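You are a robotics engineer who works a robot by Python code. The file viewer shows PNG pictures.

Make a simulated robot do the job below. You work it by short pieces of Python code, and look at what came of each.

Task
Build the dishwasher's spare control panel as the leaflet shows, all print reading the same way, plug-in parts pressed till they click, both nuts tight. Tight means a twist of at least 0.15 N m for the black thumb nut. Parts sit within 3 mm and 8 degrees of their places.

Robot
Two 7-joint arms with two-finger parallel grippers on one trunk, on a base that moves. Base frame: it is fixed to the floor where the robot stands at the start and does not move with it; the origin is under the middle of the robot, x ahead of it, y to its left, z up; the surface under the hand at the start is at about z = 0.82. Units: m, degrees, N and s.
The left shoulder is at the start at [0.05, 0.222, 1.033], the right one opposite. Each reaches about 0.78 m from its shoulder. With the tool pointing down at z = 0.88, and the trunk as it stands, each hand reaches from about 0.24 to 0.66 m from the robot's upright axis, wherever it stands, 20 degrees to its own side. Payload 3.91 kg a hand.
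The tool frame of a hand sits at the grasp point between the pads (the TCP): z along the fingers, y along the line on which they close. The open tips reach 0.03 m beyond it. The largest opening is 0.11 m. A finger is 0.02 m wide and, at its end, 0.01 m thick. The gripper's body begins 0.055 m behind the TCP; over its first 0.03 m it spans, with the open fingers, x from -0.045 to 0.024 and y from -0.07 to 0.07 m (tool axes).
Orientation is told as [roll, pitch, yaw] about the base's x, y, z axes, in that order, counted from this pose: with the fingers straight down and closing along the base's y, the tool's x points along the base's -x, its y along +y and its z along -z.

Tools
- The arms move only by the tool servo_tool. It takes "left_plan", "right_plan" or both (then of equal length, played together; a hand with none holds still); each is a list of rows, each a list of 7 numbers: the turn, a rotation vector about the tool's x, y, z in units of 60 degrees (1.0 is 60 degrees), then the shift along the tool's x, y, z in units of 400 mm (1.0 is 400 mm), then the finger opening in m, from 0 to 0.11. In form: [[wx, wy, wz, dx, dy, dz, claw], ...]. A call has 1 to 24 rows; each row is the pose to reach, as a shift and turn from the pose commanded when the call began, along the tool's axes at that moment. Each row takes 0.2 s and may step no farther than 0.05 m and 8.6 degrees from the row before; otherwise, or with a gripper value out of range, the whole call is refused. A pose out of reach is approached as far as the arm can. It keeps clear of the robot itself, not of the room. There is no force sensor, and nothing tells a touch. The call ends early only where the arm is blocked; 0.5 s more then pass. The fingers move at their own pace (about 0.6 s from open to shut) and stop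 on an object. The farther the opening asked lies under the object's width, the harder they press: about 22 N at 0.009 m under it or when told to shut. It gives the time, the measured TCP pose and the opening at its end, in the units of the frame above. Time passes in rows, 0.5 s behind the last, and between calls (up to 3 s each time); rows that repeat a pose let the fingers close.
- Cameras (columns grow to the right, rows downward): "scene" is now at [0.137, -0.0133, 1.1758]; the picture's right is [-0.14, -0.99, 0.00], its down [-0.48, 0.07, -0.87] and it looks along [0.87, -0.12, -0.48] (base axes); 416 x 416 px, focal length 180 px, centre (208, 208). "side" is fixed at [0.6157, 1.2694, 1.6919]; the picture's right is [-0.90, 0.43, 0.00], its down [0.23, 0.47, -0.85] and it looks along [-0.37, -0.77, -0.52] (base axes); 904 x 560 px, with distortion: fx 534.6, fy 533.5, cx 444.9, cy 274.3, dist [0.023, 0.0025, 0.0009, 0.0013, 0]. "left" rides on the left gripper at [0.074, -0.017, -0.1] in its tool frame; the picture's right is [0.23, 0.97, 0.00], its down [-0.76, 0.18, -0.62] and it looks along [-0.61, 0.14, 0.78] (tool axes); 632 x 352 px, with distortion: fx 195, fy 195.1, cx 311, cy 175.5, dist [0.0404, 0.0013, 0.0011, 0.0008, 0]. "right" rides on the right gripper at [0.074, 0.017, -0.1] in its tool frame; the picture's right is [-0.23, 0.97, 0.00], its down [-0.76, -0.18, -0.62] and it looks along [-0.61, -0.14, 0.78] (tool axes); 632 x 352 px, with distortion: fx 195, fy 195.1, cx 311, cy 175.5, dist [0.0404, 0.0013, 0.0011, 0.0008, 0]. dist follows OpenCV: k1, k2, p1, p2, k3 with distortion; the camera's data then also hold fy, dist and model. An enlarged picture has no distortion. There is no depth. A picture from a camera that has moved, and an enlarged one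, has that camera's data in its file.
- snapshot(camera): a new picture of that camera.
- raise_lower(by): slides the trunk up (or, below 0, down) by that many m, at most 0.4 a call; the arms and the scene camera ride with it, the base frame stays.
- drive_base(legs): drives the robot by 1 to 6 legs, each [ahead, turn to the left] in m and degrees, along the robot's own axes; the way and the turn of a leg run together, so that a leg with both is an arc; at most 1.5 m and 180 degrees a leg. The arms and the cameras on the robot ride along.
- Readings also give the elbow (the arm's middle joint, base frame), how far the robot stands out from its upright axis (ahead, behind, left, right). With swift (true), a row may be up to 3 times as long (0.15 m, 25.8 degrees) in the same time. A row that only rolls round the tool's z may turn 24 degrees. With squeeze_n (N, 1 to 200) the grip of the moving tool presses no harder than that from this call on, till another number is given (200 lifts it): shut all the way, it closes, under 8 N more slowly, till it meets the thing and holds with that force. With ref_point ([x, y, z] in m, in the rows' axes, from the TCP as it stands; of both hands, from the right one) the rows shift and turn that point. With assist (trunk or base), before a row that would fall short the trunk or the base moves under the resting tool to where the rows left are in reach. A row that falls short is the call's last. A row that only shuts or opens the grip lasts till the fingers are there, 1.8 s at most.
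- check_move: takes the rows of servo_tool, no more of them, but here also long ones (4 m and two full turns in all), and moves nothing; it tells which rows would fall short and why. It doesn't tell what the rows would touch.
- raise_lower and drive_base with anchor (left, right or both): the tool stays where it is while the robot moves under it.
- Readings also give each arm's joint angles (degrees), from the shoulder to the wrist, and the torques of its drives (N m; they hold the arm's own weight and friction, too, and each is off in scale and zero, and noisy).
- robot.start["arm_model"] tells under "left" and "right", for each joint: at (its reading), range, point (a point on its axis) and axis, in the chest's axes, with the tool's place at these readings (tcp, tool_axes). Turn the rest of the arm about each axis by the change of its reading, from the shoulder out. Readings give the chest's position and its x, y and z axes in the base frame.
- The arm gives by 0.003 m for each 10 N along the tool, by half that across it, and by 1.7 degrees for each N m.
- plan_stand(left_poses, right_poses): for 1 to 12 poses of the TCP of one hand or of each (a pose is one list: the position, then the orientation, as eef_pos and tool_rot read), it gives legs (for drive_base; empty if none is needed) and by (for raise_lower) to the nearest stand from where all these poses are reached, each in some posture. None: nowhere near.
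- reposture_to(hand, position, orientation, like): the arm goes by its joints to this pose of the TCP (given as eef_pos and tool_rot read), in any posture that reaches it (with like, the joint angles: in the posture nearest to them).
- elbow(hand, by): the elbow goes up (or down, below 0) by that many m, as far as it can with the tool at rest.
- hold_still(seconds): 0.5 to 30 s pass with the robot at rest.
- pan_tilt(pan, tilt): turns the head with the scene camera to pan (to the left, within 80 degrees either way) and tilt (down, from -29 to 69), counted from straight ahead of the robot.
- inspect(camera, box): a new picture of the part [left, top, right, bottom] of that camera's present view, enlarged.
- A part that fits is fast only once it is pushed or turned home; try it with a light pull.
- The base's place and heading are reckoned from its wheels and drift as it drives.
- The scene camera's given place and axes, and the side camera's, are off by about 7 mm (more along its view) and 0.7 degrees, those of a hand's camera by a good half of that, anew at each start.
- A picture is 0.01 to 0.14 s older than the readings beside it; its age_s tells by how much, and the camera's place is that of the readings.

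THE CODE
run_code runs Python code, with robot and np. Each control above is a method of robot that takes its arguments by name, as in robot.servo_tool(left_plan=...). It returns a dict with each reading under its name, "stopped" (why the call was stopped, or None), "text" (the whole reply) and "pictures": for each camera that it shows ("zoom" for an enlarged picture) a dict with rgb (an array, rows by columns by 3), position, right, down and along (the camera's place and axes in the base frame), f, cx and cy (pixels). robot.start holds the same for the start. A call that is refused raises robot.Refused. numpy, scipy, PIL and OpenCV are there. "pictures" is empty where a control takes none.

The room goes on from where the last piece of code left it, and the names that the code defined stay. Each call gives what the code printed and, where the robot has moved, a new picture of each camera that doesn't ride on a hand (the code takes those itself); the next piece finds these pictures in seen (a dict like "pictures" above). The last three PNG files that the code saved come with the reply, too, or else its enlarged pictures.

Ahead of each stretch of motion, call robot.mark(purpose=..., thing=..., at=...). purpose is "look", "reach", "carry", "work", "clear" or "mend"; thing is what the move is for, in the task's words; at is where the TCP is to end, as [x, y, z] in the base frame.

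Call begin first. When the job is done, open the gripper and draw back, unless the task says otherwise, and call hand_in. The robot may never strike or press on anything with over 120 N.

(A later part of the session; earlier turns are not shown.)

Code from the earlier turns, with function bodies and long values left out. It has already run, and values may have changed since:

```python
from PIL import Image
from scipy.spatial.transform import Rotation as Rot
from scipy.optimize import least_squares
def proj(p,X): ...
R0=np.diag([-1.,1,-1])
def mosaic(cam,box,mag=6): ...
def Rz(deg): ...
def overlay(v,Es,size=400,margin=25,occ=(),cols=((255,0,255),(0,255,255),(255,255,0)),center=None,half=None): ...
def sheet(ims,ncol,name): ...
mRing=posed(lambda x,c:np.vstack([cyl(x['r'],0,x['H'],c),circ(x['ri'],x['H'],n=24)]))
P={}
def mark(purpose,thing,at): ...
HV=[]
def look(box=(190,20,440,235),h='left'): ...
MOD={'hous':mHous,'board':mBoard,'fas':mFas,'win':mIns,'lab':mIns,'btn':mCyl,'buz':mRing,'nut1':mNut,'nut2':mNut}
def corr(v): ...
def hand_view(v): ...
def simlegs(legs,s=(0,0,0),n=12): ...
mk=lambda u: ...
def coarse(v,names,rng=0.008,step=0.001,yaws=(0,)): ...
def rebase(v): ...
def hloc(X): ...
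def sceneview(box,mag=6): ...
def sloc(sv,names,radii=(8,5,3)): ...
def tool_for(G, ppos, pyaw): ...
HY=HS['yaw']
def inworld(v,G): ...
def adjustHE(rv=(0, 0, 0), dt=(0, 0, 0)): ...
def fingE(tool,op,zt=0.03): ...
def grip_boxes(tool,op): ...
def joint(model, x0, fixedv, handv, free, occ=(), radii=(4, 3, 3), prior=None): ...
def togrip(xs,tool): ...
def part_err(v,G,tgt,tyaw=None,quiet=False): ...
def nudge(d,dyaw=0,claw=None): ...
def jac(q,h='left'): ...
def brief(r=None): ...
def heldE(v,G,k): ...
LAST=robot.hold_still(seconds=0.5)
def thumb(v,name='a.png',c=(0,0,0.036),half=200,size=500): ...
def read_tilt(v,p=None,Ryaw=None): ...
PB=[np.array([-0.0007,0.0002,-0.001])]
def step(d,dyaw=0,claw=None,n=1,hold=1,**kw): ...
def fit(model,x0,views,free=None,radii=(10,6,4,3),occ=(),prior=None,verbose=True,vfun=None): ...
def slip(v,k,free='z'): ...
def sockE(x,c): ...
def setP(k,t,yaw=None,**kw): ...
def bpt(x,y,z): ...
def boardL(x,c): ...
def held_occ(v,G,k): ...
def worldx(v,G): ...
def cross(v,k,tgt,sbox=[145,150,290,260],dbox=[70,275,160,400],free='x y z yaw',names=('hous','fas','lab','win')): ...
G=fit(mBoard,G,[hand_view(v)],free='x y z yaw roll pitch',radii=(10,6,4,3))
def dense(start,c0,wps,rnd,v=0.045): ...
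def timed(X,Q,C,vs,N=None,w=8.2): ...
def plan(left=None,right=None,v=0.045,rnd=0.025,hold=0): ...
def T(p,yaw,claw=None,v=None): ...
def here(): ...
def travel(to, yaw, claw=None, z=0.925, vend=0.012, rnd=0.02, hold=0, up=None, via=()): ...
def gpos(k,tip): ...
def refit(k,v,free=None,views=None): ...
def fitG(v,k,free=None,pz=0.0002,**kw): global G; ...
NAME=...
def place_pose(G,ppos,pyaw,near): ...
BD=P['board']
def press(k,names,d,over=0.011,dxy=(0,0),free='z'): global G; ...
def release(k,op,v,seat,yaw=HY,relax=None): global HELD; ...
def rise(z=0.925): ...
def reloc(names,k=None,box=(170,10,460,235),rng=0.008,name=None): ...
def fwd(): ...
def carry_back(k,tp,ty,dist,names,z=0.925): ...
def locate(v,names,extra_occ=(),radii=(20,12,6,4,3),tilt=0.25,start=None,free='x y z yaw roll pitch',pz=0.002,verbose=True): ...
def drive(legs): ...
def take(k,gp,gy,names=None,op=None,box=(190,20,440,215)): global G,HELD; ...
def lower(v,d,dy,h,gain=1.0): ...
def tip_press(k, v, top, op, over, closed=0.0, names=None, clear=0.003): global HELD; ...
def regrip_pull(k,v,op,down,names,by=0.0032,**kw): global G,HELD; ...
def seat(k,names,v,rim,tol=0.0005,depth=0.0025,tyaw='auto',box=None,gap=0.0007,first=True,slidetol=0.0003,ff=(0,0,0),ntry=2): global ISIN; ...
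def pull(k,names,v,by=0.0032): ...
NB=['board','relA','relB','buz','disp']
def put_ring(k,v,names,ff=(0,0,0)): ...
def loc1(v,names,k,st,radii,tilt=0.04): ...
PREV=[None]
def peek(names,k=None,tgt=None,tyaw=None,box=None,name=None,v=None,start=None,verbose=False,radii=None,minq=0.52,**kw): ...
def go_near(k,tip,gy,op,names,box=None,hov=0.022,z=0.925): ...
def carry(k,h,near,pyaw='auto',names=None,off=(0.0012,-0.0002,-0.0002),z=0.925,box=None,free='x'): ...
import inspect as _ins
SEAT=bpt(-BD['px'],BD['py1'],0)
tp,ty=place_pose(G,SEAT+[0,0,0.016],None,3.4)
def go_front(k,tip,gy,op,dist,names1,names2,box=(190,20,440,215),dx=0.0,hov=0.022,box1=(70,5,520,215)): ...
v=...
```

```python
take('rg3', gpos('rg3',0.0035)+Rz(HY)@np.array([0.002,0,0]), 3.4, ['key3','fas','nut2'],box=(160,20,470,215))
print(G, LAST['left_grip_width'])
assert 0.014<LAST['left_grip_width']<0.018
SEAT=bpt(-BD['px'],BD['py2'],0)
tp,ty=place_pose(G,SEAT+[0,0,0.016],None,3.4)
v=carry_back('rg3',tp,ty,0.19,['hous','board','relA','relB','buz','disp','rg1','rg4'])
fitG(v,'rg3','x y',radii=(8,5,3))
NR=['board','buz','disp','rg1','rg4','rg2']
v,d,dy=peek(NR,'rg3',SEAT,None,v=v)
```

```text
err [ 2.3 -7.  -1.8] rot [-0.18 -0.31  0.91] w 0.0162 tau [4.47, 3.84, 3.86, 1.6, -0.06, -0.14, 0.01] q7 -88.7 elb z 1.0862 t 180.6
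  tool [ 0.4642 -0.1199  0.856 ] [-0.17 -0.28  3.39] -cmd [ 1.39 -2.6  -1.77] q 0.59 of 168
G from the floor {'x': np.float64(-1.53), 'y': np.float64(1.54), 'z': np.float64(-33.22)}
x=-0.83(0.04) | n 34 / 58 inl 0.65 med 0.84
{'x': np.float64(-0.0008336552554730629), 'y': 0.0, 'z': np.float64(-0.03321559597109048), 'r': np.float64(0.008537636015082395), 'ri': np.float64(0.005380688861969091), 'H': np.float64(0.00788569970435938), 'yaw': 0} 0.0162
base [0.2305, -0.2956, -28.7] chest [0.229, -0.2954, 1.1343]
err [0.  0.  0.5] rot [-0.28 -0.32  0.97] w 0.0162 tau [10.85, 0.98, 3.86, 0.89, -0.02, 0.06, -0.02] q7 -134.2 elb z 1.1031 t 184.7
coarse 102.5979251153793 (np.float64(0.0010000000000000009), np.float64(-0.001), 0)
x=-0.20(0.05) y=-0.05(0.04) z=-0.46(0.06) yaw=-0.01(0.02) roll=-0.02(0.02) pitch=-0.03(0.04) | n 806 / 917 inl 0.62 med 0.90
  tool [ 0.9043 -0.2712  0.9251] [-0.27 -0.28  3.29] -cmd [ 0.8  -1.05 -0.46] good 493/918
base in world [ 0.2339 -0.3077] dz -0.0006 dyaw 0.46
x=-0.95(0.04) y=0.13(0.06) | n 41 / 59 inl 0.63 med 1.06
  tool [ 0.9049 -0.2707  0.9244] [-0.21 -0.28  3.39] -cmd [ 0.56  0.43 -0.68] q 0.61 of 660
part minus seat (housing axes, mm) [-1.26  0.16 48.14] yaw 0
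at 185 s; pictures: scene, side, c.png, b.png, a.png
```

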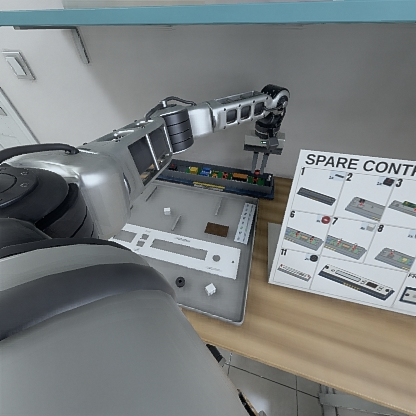

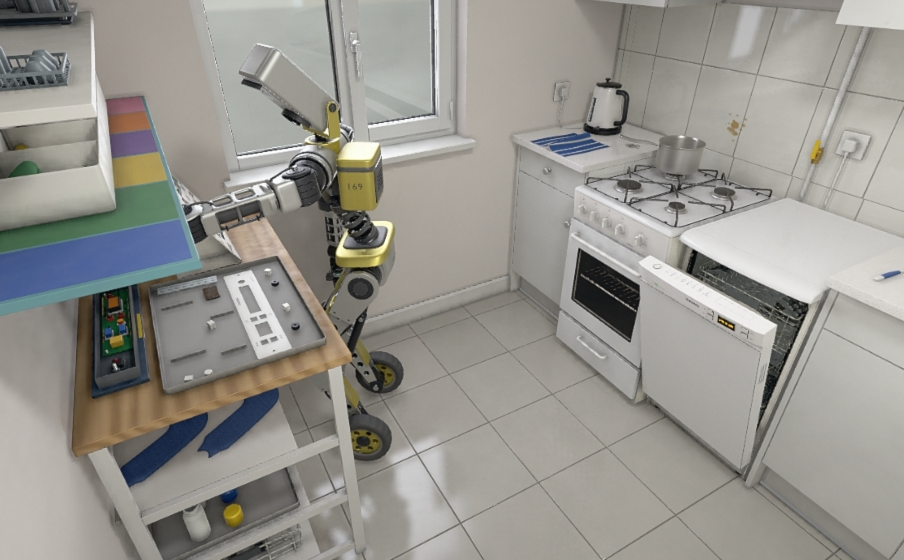

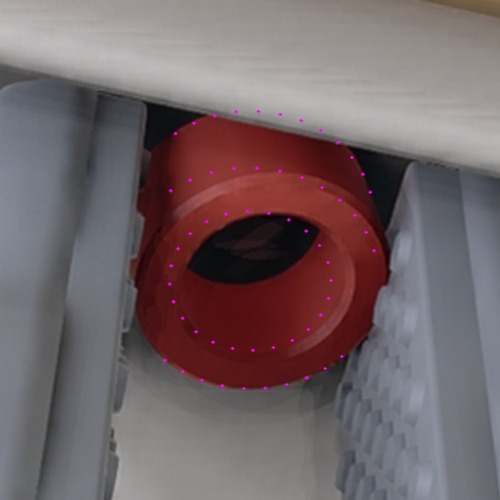

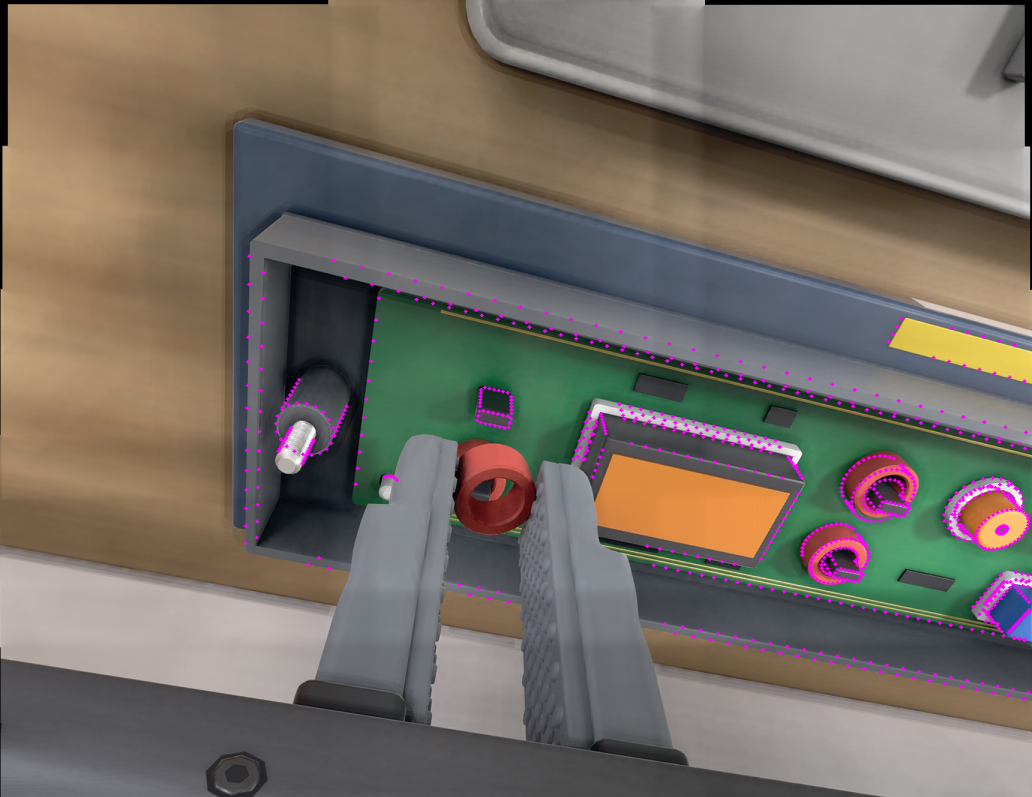

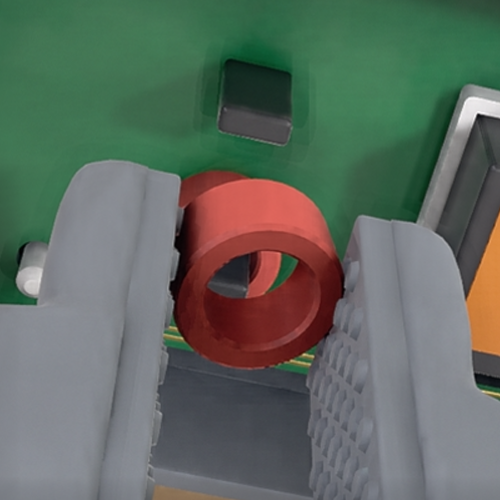

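```python
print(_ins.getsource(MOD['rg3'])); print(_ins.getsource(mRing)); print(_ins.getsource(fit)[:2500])
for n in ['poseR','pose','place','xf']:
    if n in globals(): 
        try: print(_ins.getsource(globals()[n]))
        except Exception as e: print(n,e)
Image.fromarray(overlay(v,heldE(v,G,'rg3'),700,60)).save('c.png')
```

```text
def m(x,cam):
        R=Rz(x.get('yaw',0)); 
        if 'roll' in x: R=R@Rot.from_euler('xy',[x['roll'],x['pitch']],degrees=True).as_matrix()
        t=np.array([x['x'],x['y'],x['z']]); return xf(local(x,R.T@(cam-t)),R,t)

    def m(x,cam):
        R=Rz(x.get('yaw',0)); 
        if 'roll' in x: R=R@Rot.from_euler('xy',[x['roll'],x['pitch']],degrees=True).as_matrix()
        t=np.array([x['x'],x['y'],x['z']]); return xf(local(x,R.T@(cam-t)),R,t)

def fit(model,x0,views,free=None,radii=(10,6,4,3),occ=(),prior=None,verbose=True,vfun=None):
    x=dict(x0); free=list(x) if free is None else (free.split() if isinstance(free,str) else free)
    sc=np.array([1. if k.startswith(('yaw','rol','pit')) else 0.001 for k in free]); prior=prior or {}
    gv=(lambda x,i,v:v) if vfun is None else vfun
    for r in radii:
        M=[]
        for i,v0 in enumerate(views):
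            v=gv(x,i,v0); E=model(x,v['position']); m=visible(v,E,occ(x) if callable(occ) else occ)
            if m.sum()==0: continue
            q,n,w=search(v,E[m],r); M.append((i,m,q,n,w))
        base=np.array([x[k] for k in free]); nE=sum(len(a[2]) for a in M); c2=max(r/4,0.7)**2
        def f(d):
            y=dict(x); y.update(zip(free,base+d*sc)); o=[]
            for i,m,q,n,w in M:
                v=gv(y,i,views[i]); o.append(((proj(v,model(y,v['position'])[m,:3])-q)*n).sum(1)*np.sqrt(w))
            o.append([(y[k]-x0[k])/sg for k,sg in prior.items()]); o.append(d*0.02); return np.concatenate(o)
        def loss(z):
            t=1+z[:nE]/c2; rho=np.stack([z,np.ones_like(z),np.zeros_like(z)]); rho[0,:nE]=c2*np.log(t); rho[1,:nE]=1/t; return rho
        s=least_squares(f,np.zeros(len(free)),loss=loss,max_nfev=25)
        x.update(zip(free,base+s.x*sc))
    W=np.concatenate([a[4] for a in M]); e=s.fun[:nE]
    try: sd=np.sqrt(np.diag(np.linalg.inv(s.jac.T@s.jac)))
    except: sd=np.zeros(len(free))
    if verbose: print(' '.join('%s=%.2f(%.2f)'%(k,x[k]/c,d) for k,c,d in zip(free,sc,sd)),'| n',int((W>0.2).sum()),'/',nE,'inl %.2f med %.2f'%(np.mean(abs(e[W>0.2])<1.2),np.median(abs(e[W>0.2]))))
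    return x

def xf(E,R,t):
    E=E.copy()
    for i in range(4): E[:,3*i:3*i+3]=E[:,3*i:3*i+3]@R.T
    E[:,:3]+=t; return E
at 185 s; pictures: c.png
```

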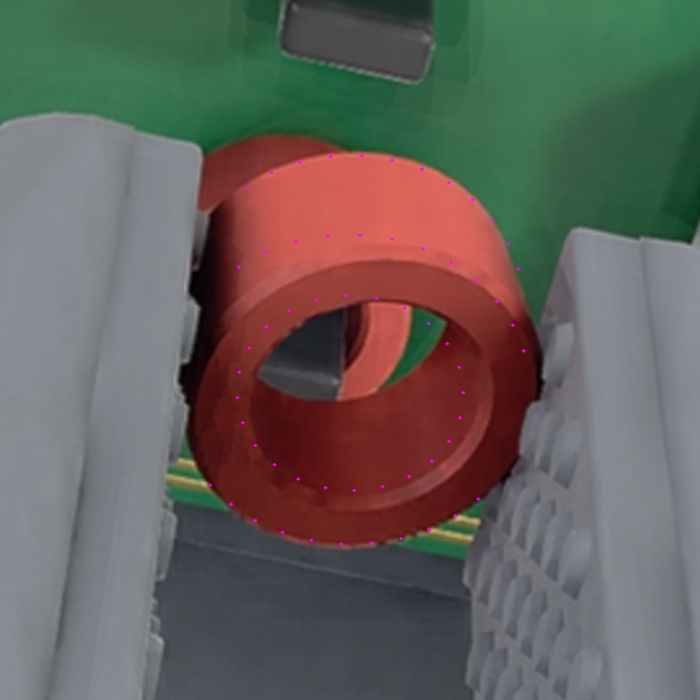

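```python
hv=hand_view(v); best=[]
for r0,p0 in [(0,0),(-8,0),(-8,8),(0,8),(-12,10),(8,8)]:
    g=dict(G,roll=r0,pitch=p0)
    g=fit(MOD['rg3'],g,[hv],free='x y z roll pitch',radii=(12,8,5,3),prior={'z':0.0004}); best.append(g)
sheet([overlay(v,heldE(v,g,'rg3'),500,60) for g in best[:4]],2,'c.png')
```

```text
x=-1.25(0.23) y=-0.14(0.11) z=-32.88(0.35) roll=-6.45(0.65) pitch=4.29(0.52) | n 52 / 58 inl 0.71 med 0.57
x=-1.25(0.23) y=-0.15(0.11) z=-32.89(0.35) roll=-6.50(0.65) pitch=4.31(0.52) | n 51 / 58 inl 0.69 med 0.54
x=-1.25(0.23) y=-0.15(0.11) z=-32.88(0.35) roll=-6.48(0.65) pitch=4.31(0.52) | n 52 / 58 inl 0.71 med 0.58
x=-1.25(0.23) y=-0.15(0.11) z=-32.89(0.35) roll=-6.46(0.65) pitch=4.32(0.51) | n 51 / 58 inl 0.71 med 0.57
x=-0.99(0.23) y=-0.20(0.10) z=-33.19(0.36) roll=-17.89(0.64) pitch=11.05(0.48) | n 45 / 64 inl 0.67 med 0.71
x=-1.27(0.24) y=0.34(0.13) z=-32.98(0.35) roll=8.67(1.08) pitch=8.09(0.67) | n 34 / 61 inl 0.65 med 0.82
at 185 s; pictures: c.png
```

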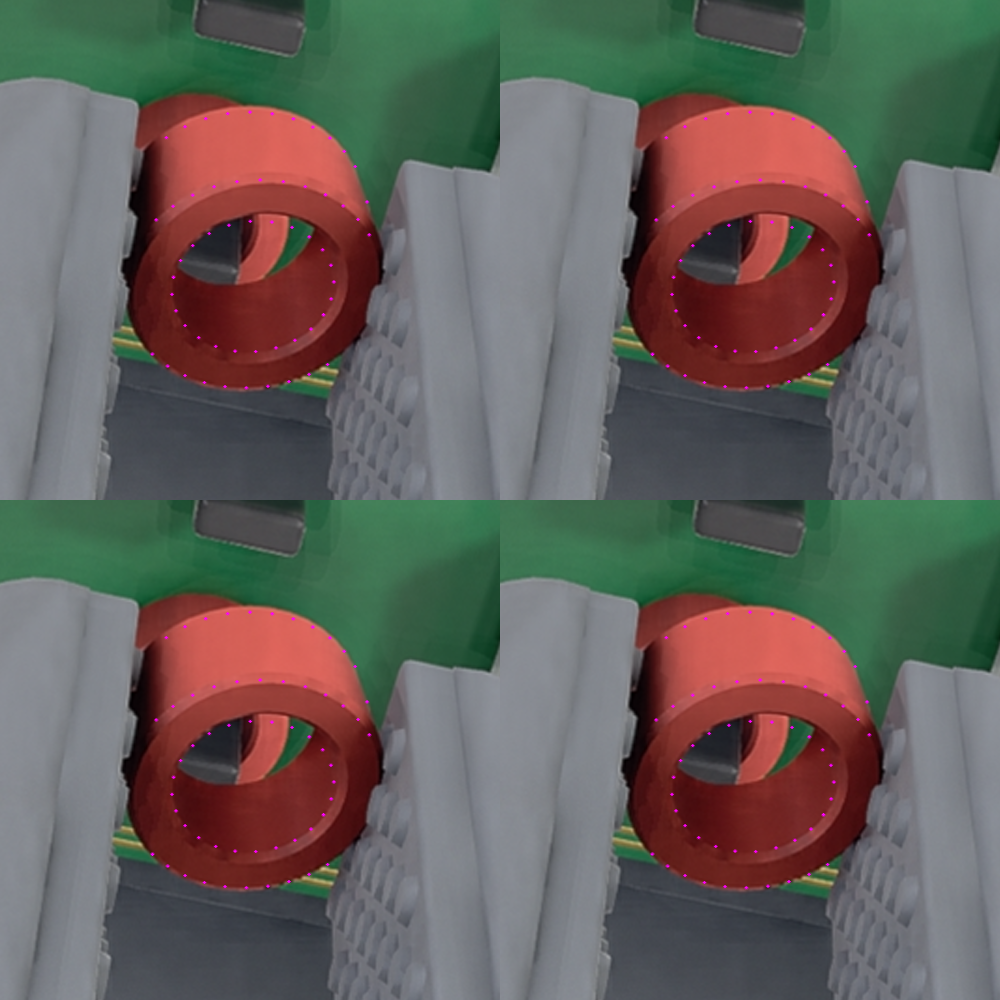

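```python
c=proj(v,heldE(v,G,'rg3')[:,:3]).mean(0); x0,y0=int(c[0]-90),int(c[1]-100); print(x0,y0,v['rgb'].shape)
im=Image.fromarray(v['rgb'][y0:y0+200,x0:x0+180]).resize((900,1000),Image.BICUBIC)
im=Image.fromarray((255*(np.array(im)/255.)**0.7).astype(np.uint8)); im.save('c.png')
```

```text
730 718 (1329, 1720, 3)
at 185 s; pictures: c.png
```

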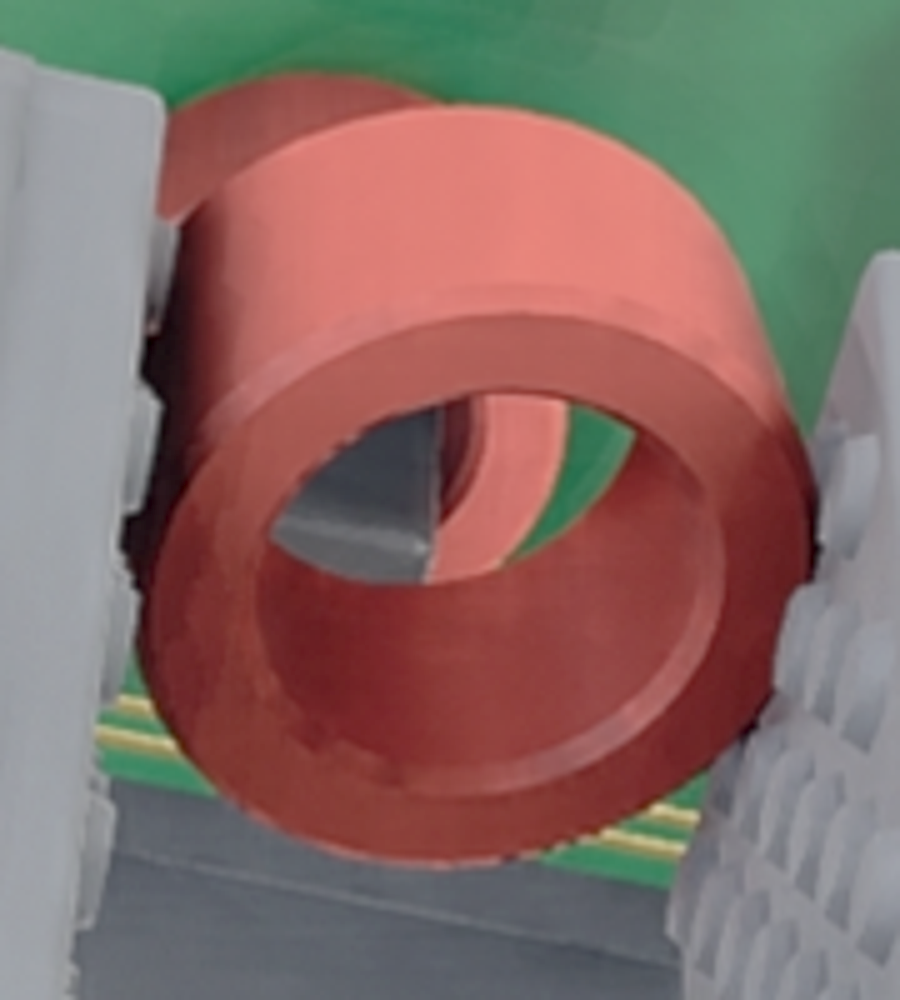

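```python
pts={'topout':[(185,480),(250,408),(350,345),(450,316),(530,311),(620,325),(700,367),(770,435),(152,600),(165,700),(240,805),(330,848),(430,865),(560,850),(660,800)],
'topin':[(272,528),(310,472),(400,412),(500,389),(600,402),(690,470),(723,570),(700,660),(620,745),(530,785),(450,796),(255,600)],
'botin':[(275,540),(340,573),(420,586),(500,568),(570,525),(620,465),(636,430)],
'botout':[(200,205),(270,152),(370,114),(460,103),(560,118),(650,160),(710,220)]}
def ringfit(hv,pts,x0,y0,sc,G):
    th=np.linspace(0,2*np.pi,720)
    def f(a):
        R=Rot.from_euler('xy',a[3:5],degrees=True).as_matrix(); t=a[:3]*1e-3; o=[]
        C={'topout':(a[5],7.9),'topin':(a[6],7.9),'botin':(a[6]-0.5,0.5),'botout':(8.5,0.5)}
        for k,(r,z) in C.items():
            X=(np.c_[r*np.cos(th),r*np.sin(th),z+0*th]*1e-3)@R.T+t; q=proj(hv,X)
            for p in pts[k]:
                p=np.array(p)/sc+[x0,y0]-0.5; dd=np.linalg.norm(q-p,axis=1); i=dd.argmin(); tt=q[(i+1)%720]-q[i-1]; tt/=np.linalg.norm(tt); o.append((p-q[i])@[-tt[1],tt[0]])
        o+= [(a[2]-G['z']*1e3)/0.5]
        return np.array(o)
    s=least_squares(f,[G['x']*1e3,0,G['z']*1e3,-8,5,8.05,5.5],diff_step=1e-3,x_scale=1); print(s.x.round(2),np.sqrt(np.mean(s.fun**2))); return s.x
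a=ringfit(hv,pts,x0,y0,5,G)
```

```text
[ -3.24  -1.03 -29.55 -11.33   3.64   8.18   5.87] 2.0024339283283705
at 185 s; pictures: none, as the robot has not moved
```

```python
def ringfit(hv,pts,x0,y0,sc,G,init,zs=0.5):
    th=np.linspace(0,2*np.pi,721)[:-1]
    def f(a,ret=False):
        R=Rot.from_euler('xy',a[3:5],degrees=True).as_matrix(); t=a[:3]*1e-3; o=[]; Q=[]
        C={'topout':(a[5],7.9),'topin':(a[6],7.9),'botin':(a[7],0.5),'botout':(8.5,0.5)}
        for k,(r,z) in C.items():
            X=(np.c_[r*np.cos(th),r*np.sin(th),z+0*th]*1e-3)@R.T+t; q=proj(hv,X); Q.append(q)
            for p in pts[k]:
                p=np.array(p)/sc+[x0,y0]-0.5; dd=np.linalg.norm(q-p,axis=1); i=dd.argmin(); tt=q[(i+1)%720]-q[i-1]; tt/=np.linalg.norm(tt); o.append((p-q[i])@[-tt[1],tt[0]])
        o+= [(a[2]-G['z']*1e3)/zs]
        return (np.array(o),Q) if ret else np.array(o)
    def J(a): 
        return np.array([(f(a+e*0.02)-f(a-e*0.02))/0.04 for e in np.eye(len(a))]).T
    s=least_squares(f,init,jac=J); o,Q=f(s.x,True); print(s.x.round(2),np.sqrt(np.mean(s.fun[:-1]**2))); print(o.round(1)); return s.x,Q
a,Q=ringfit(hv,pts,x0,y0,5,G,[-1,0.1,-33.2,-15,8,8.05,5.5,5.0],zs=0.1)
from PIL import ImageDraw
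im2=im.copy(); dr=ImageDraw.Draw(im2)
for q in Q:
    for p in q[::8]:
        p=(p+0.5-[x0,y0])*5; dr.ellipse([p[0]-2,p[1]-2,p[0]+2,p[1]+2],fill=(0,255,255))
im2.save('c.png')
```

```text
[ -1.31  -0.57 -32.99 -11.18   3.92   8.41   6.07   5.4 ] 2.417392694380148
[ 0.3 -0.2 -0.3 -0.7 -1.  -1.3 -2.6 -2.7 -1.1 -0.1  2.2  2.3  2.6  3.   1.8 -1.9 -1.  -0.6 -0.3 -0.1 -0.9 -0.2  1.3  2.4  2.8  3.  -2.8  0.7  0.1  0.5  0.1
 -0.5 -0.6 -0.3  4.5  5.6  5.7  5.6  4.6  3.4  1.7  2.3]
at 185 s; pictures: c.png
```

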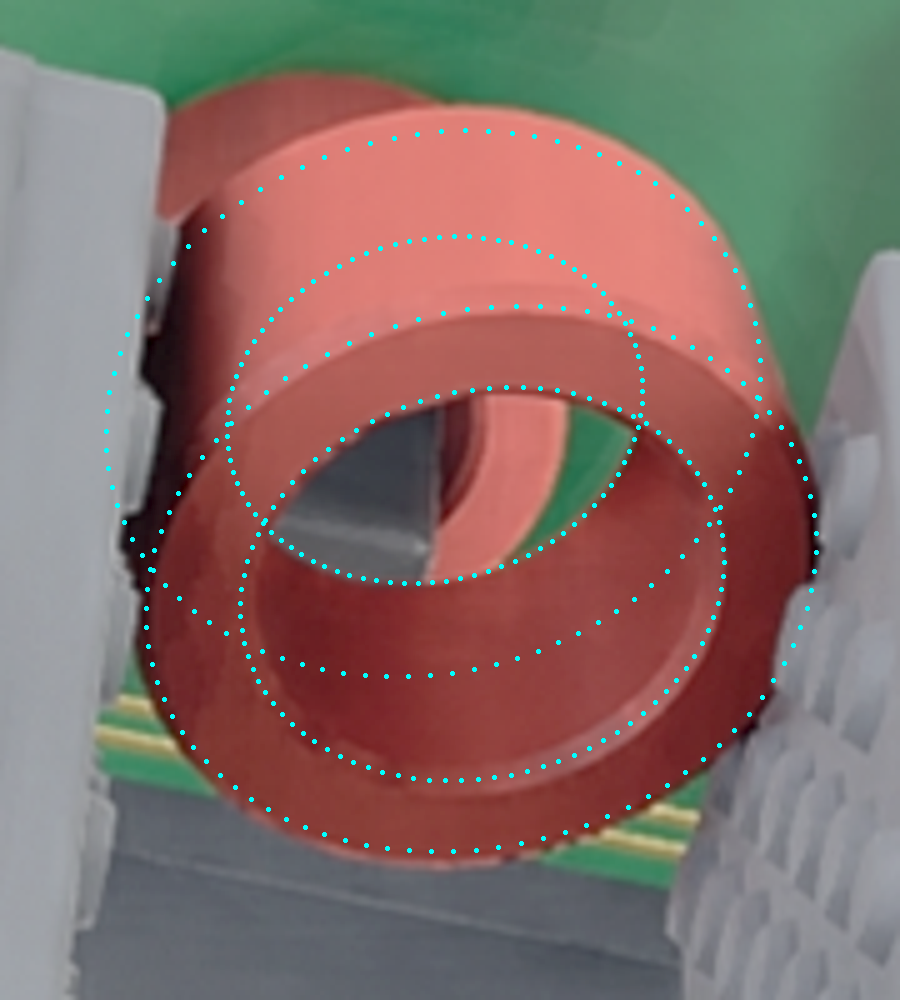

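```python
s1=sceneview([235,150,285,200]); print(s1['rgb'].shape)
Image.fromarray(s1['rgb']).resize((1000,1000),Image.BICUBIC).save('c.png')
```

```text
(420, 420, 3)
at 185 s; pictures: c.png
```

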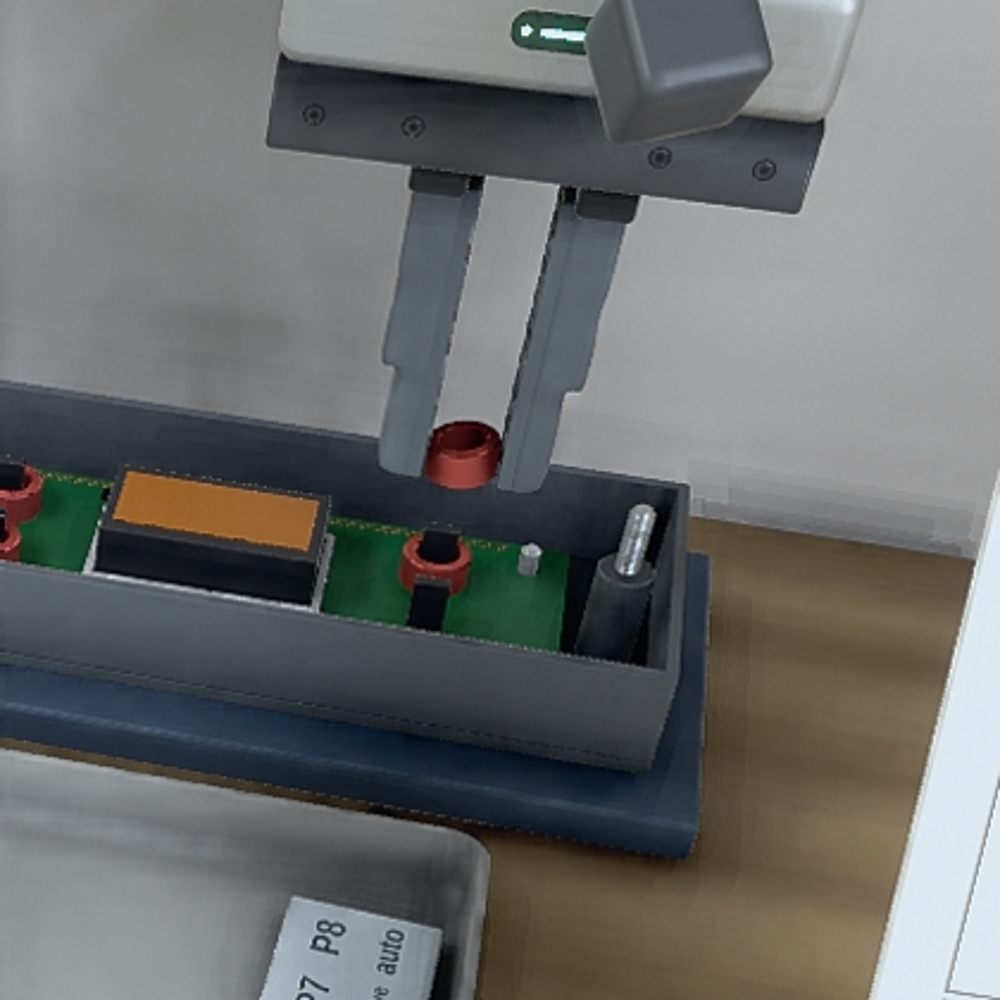

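```python
s1=sceneview([200,150,290,205]); s1=sloc(s1,['hous','board','disp','rg1','rg2','rg4','buz'],radii=(8,5,3))
for z0,x0_ in[(-0.033,-0.0013),(-0.0295,-0.0032)]:
    g=dict(G,x=x0_,y=-0.0006,z=z0,roll=-11,pitch=4)
    t,R=inworld(v,g); xw=dict(g,x=t[0],y=t[1],z=t[2],yaw=3.4)
    xs=fit(MOD['rg3'],xw,[s1,v],free='x y z roll pitch H',radii=(6,4,3))
    Rh=v['tool'][1]@R0.T; print(Rh.T@(np.array([xs['x'],xs['y'],xs['z']])-v['tool'][0])*1000)
sheet([overlay(s1,MOD['rg3'](xs,s1['position']),600,25),overlay(v,MOD['rg3'](xs,v['position']),600,40)],2,'c.png')
```

```text
x=-2.54(0.61) y=3.73(1.43) z=-1.83(0.82) yaw=-0.47(0.10) roll=0.13(0.07) pitch=-0.31(0.08) | n 955 / 971 inl 0.78 med 0.48
x=902.61(0.13) y=-271.83(0.08) z=892.95(0.23) roll=-10.68(0.60) pitch=5.62(0.36) H=8.42(0.10) | n 143 / 155 inl 0.71 med 0.76
[ -2.4844  -0.8392 -31.4837]
x=902.60(0.13) y=-271.86(0.08) z=892.97(0.23) roll=-11.03(0.59) pitch=5.65(0.36) H=8.42(0.10) | n 141 / 154 inl 0.72 med 0.74
[ -2.4947  -0.8673 -31.4696]
at 185 s; pictures: c.png
```

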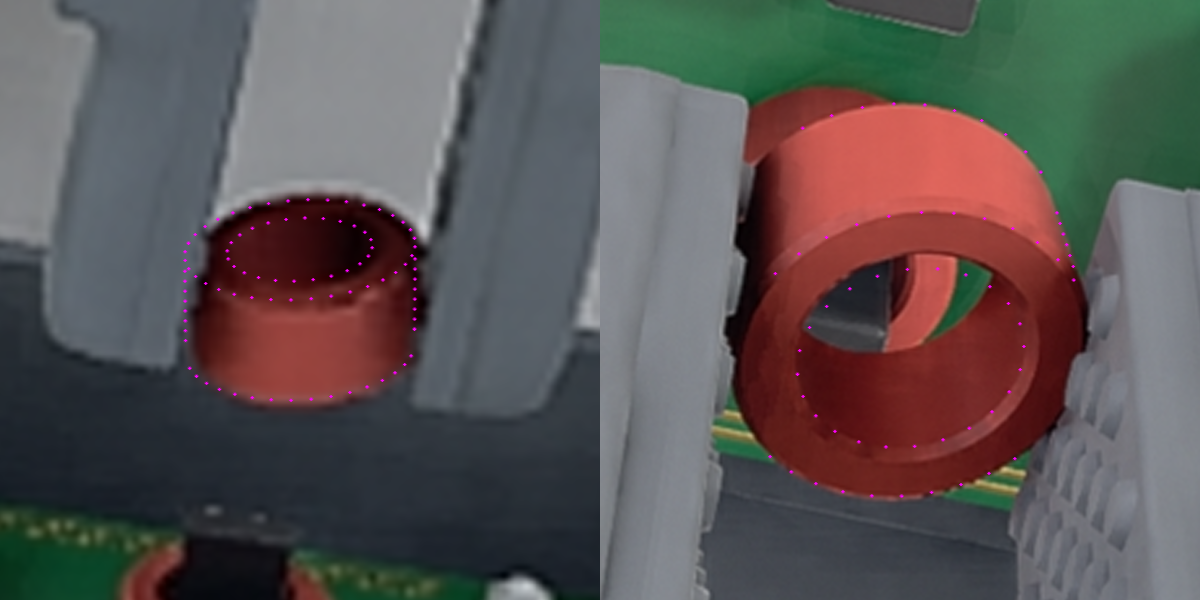

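```python
G=dict(G,x=-0.0021,y=-0.0004,z=-0.0316)
v,d,dy=seat('rg3',NR,v,0.0152,tol=(0.0009,0.0006),ff=(-0.0003,0.0005,0.0),depth=0.0045,gap=0.0012)
```

```text
err [-0.4 -0.5  0.3] rot [-0.28 -0.32  0.97] w 0.0162 tau [10.83, 2.16, 3.88, 1.35, -0.05, 0.08, 0.08] q7 -135.2 elb z 1.09 t 187.1
  tool [ 0.9076 -0.2704  0.891 ] [-0.23 -0.34  3.41] -cmd [ 0.61  0.81 -0.75] q 0.58 of 338
part minus seat (housing axes, mm) [ 0.36 -0.15 16.33] yaw 0
err [0.  0.7 0.2] rot [-0.18 -0.31  0.97] w 0.0162 tau [10.99, 1.97, 3.95, 1.59, 0.07, -0.18, 0.01] q7 -135.4 elb z 1.0862 t 187.9
  tool [ 0.9074 -0.2705  0.8858] [-0.18 -0.27  3.46] -cmd [ 0.37  0.63 -0.32] q 0.59 of 322
part minus seat (housing axes, mm) [ 0.08 -0.29 11.13] yaw 0
IN
at 188 s; pictures: scene, side, a.png
```

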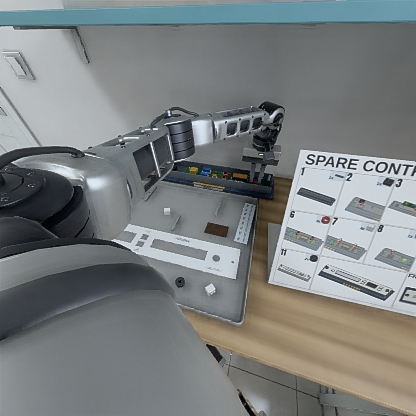

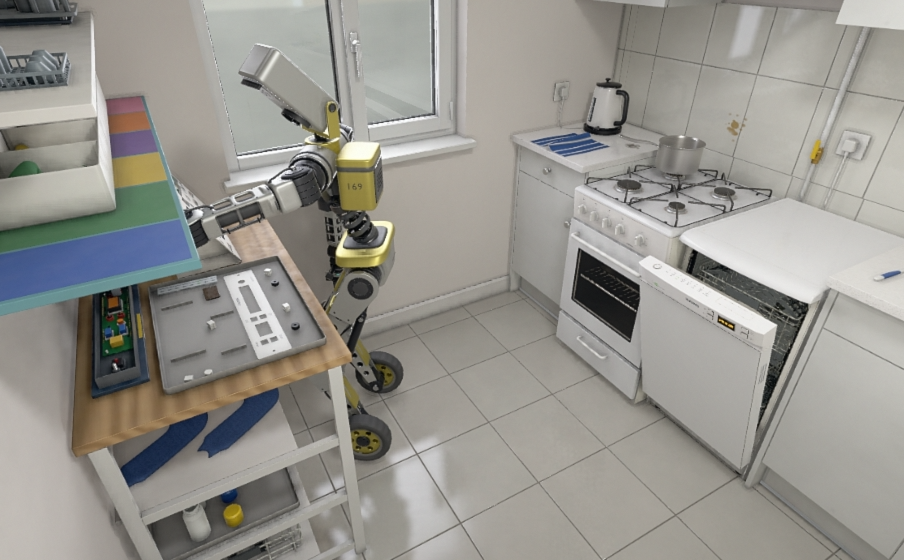

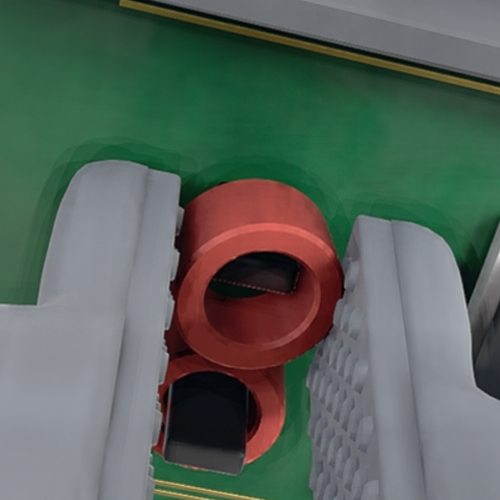

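```python
step([0,0.0002,-d[2]+0.0005],n=3); brief()
v=look(); v,d,dy=peek(NR,'rg3',SEAT,None,v=v)
Image.open('a.png').save('b.png')
assert d[2]<0.003
release('rg3',0.022,v,SEAT,relax=0)
w=look((230,90,400,215)); Image.fromarray(w['rgb']).save('c.png')
```

```text
err [1.  0.5 0.4] rot [-0.19 -0.21  0.97] w 0.0162 tau [10.42, 1.34, 3.42, 0.78, -0.19, -0.21, -0.03] q7 -135.7 elb z 1.0797 t 188.8
  tool [ 0.9077 -0.2705  0.8756] [-0.13 -0.22  3.72] -cmd [0.74 0.43 0.06] q 0.56 of 383
part minus seat (housing axes, mm) [ 0.43 -0.3   0.88] yaw 0
at 190 s; pictures: scene, side, a.png, b.png, c.png
```

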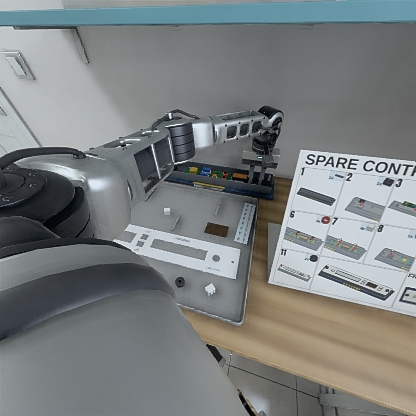

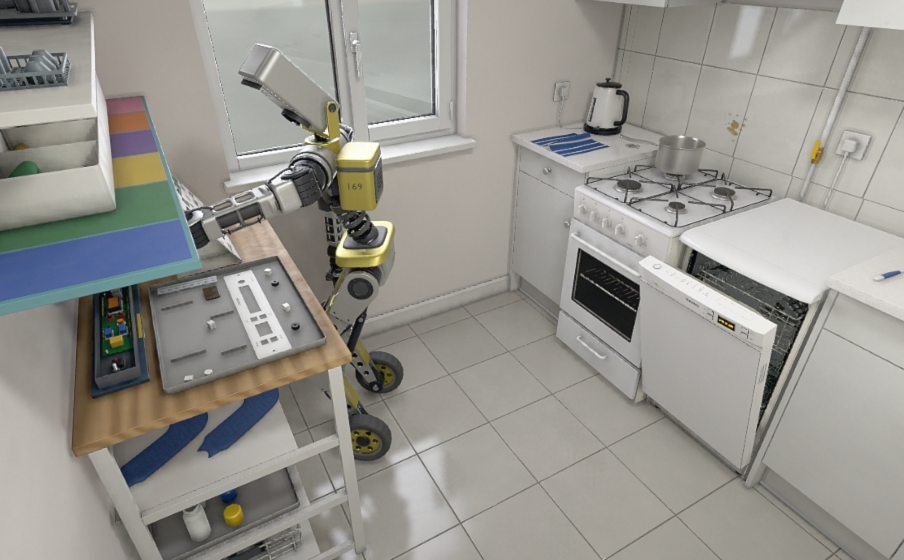

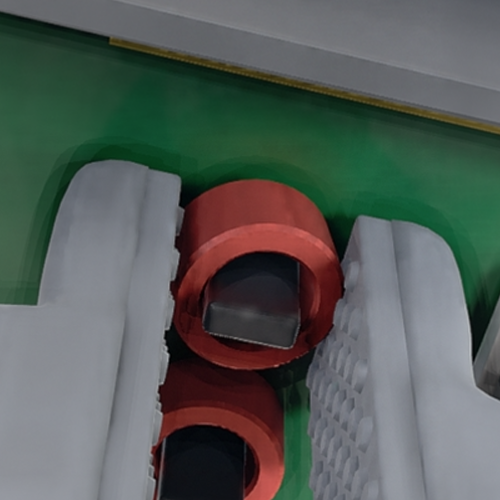

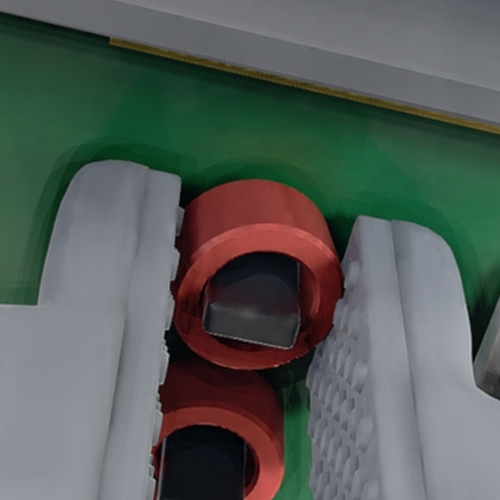

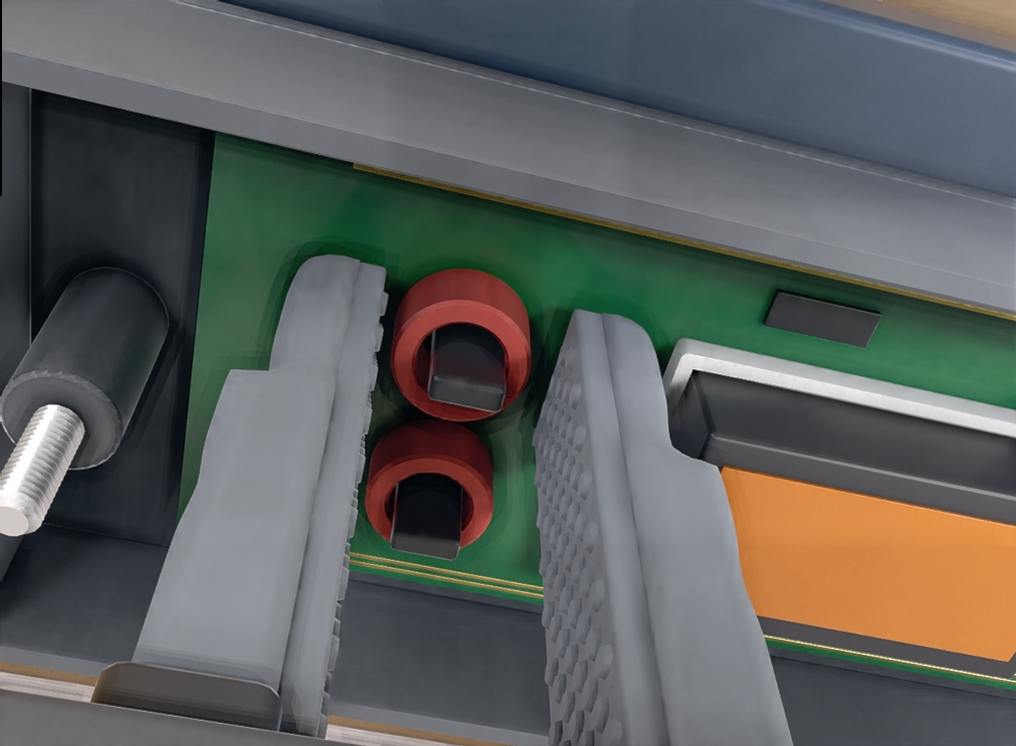

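```python
s=mosaic('scene',[270,200,416,320],6); Image.fromarray(s['rgb']).resize((s['rgb'].shape[1]*3//2,s['rgb'].shape[0]*3//2),Image.LANCZOS).save('a.png')
import os; print([f for f in os.listdir('.') if f.endswith('.png')]); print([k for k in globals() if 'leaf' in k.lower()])
```

```text
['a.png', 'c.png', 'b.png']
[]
at 190 s; pictures: a.png
```

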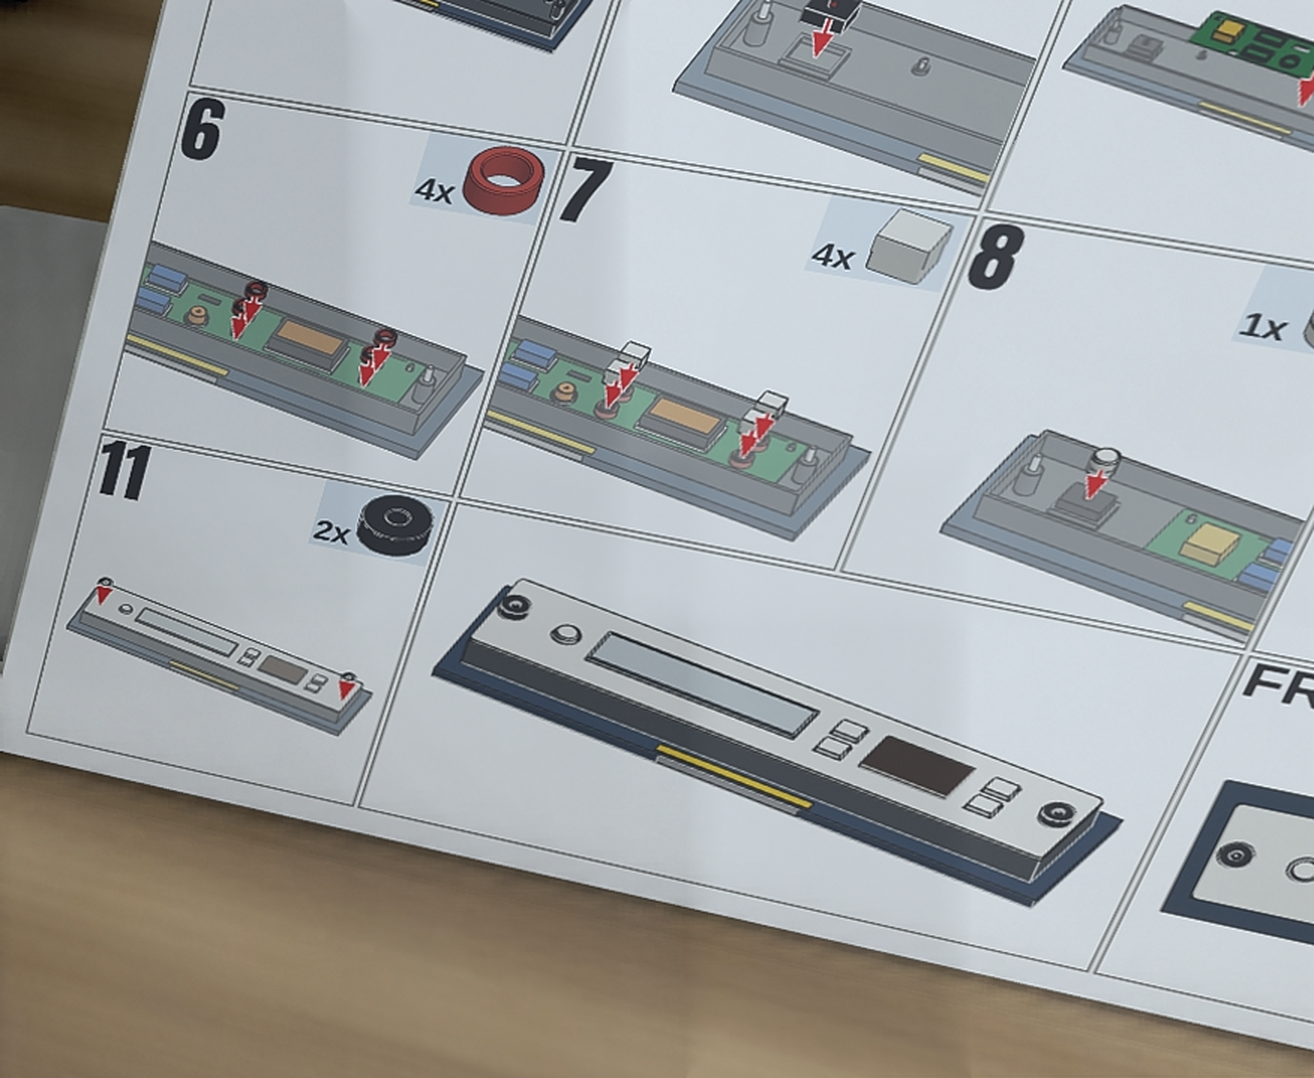

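```python
for k in ('key1','key2','key3','key4'): P[k].update(z=0.8227,H=0.0177,L=0.0179,W=0.0148)
rise()
v=go_near('key2',0.006,23.2,0.030,['key2','fas'],box=(170,0,460,215))
```

```text
err [-2.9 -3.  -1.6] rot [-0.29 -0.34  0.76] w 0.0295 tau [1.79, 5.53, 4.47, 0.25, -0.07, -0.04, 0.07] q7 -110.4 elb z 1.1615 t 193.7
  tool [ 0.686  -0.0322  0.8777] [-0.39 -0.22 23.15] -cmd [-0.84 -0.88 -3.03] q 0.71 of 119
at 194 s; pictures: scene, side, a.png
```

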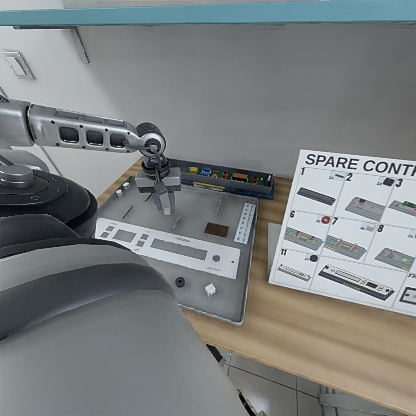

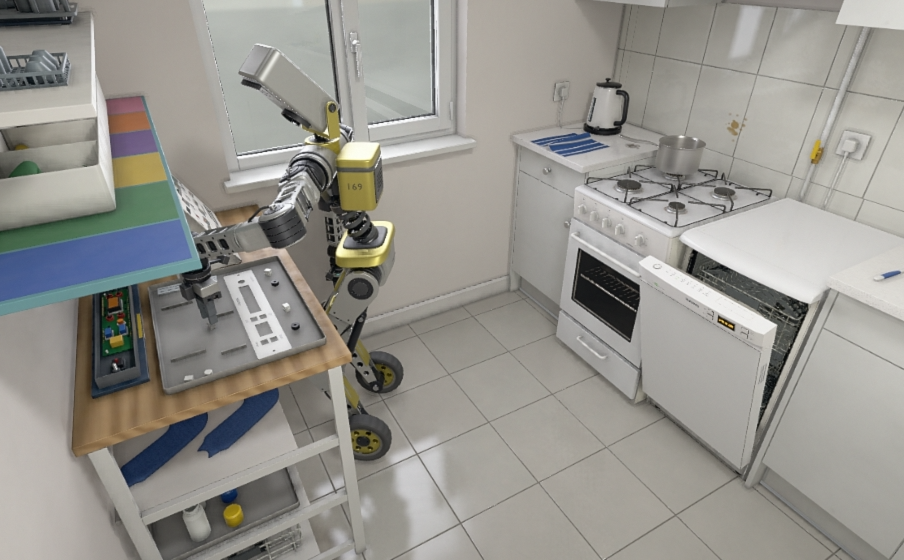

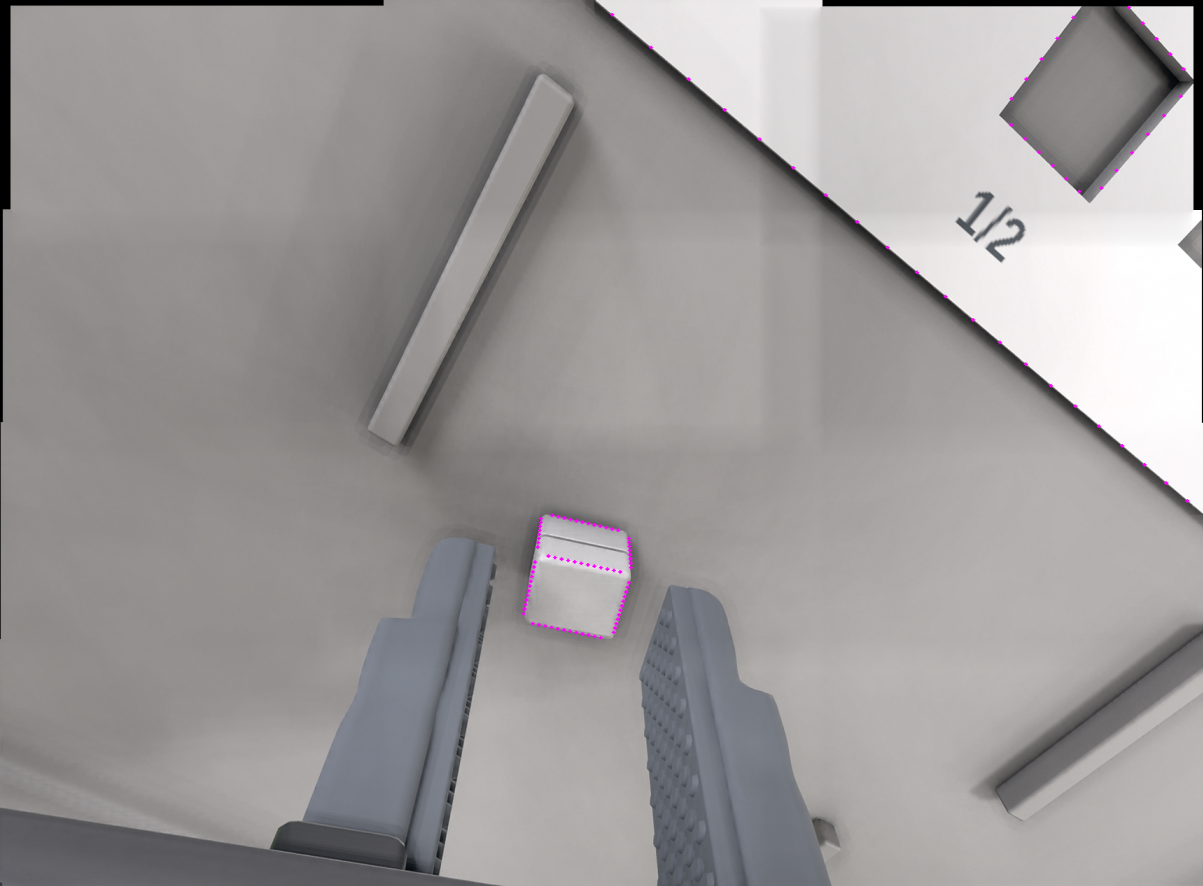

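```python
print(corr(HV[-1]))
take('key2', gpos('key2',0.006), 23.2, ['fas'] and None)
print(G, LAST['left_grip_width'])
w=look((170,0,460,215)); tz=(w['meas'][0][2]+w['camtool'][0][2])/2+PB[0][2]; print('tool z est',tz, w['meas'][0],w['camtool'][0])
g=fit(MOD['key2'],G,[hand_view(w)],free='x z',radii=(12,8,5,3))
Image.fromarray(overlay(hand_view(w),MOD['key2'](g,hand_view(w)['position']),600,60)).save('c.png')
```

```text
(array([0.0008, 0.0009, 0.003 ]), np.float64(0.04772407091891579))
err [-2.9 -3.7 -2.7] rot [-0.24 -0.21  1.01] w 0.0175 tau [1.65, 6.27, 4.47, 0.79, -0.05, 0.0, -0.04] q7 -109.8 elb z 1.1606 t 195.0
{'x': np.float64(0.0), 'y': 0.0, 'z': np.float64(-0.03600000000000003), 'yaw': 0.1, 'L': 0.0179, 'W': 0.0148, 'H': 0.0177} 0.0175
tool z est 0.8580414540205735 [ 0.6848 -0.0341  0.859 ] [ 0.6857 -0.034   0.8588]
x=-1.38(0.18) z=-35.44(0.31) | n 32 / 35 inl 0.97 med 0.15
at 195 s; pictures: scene, side, c.png
```

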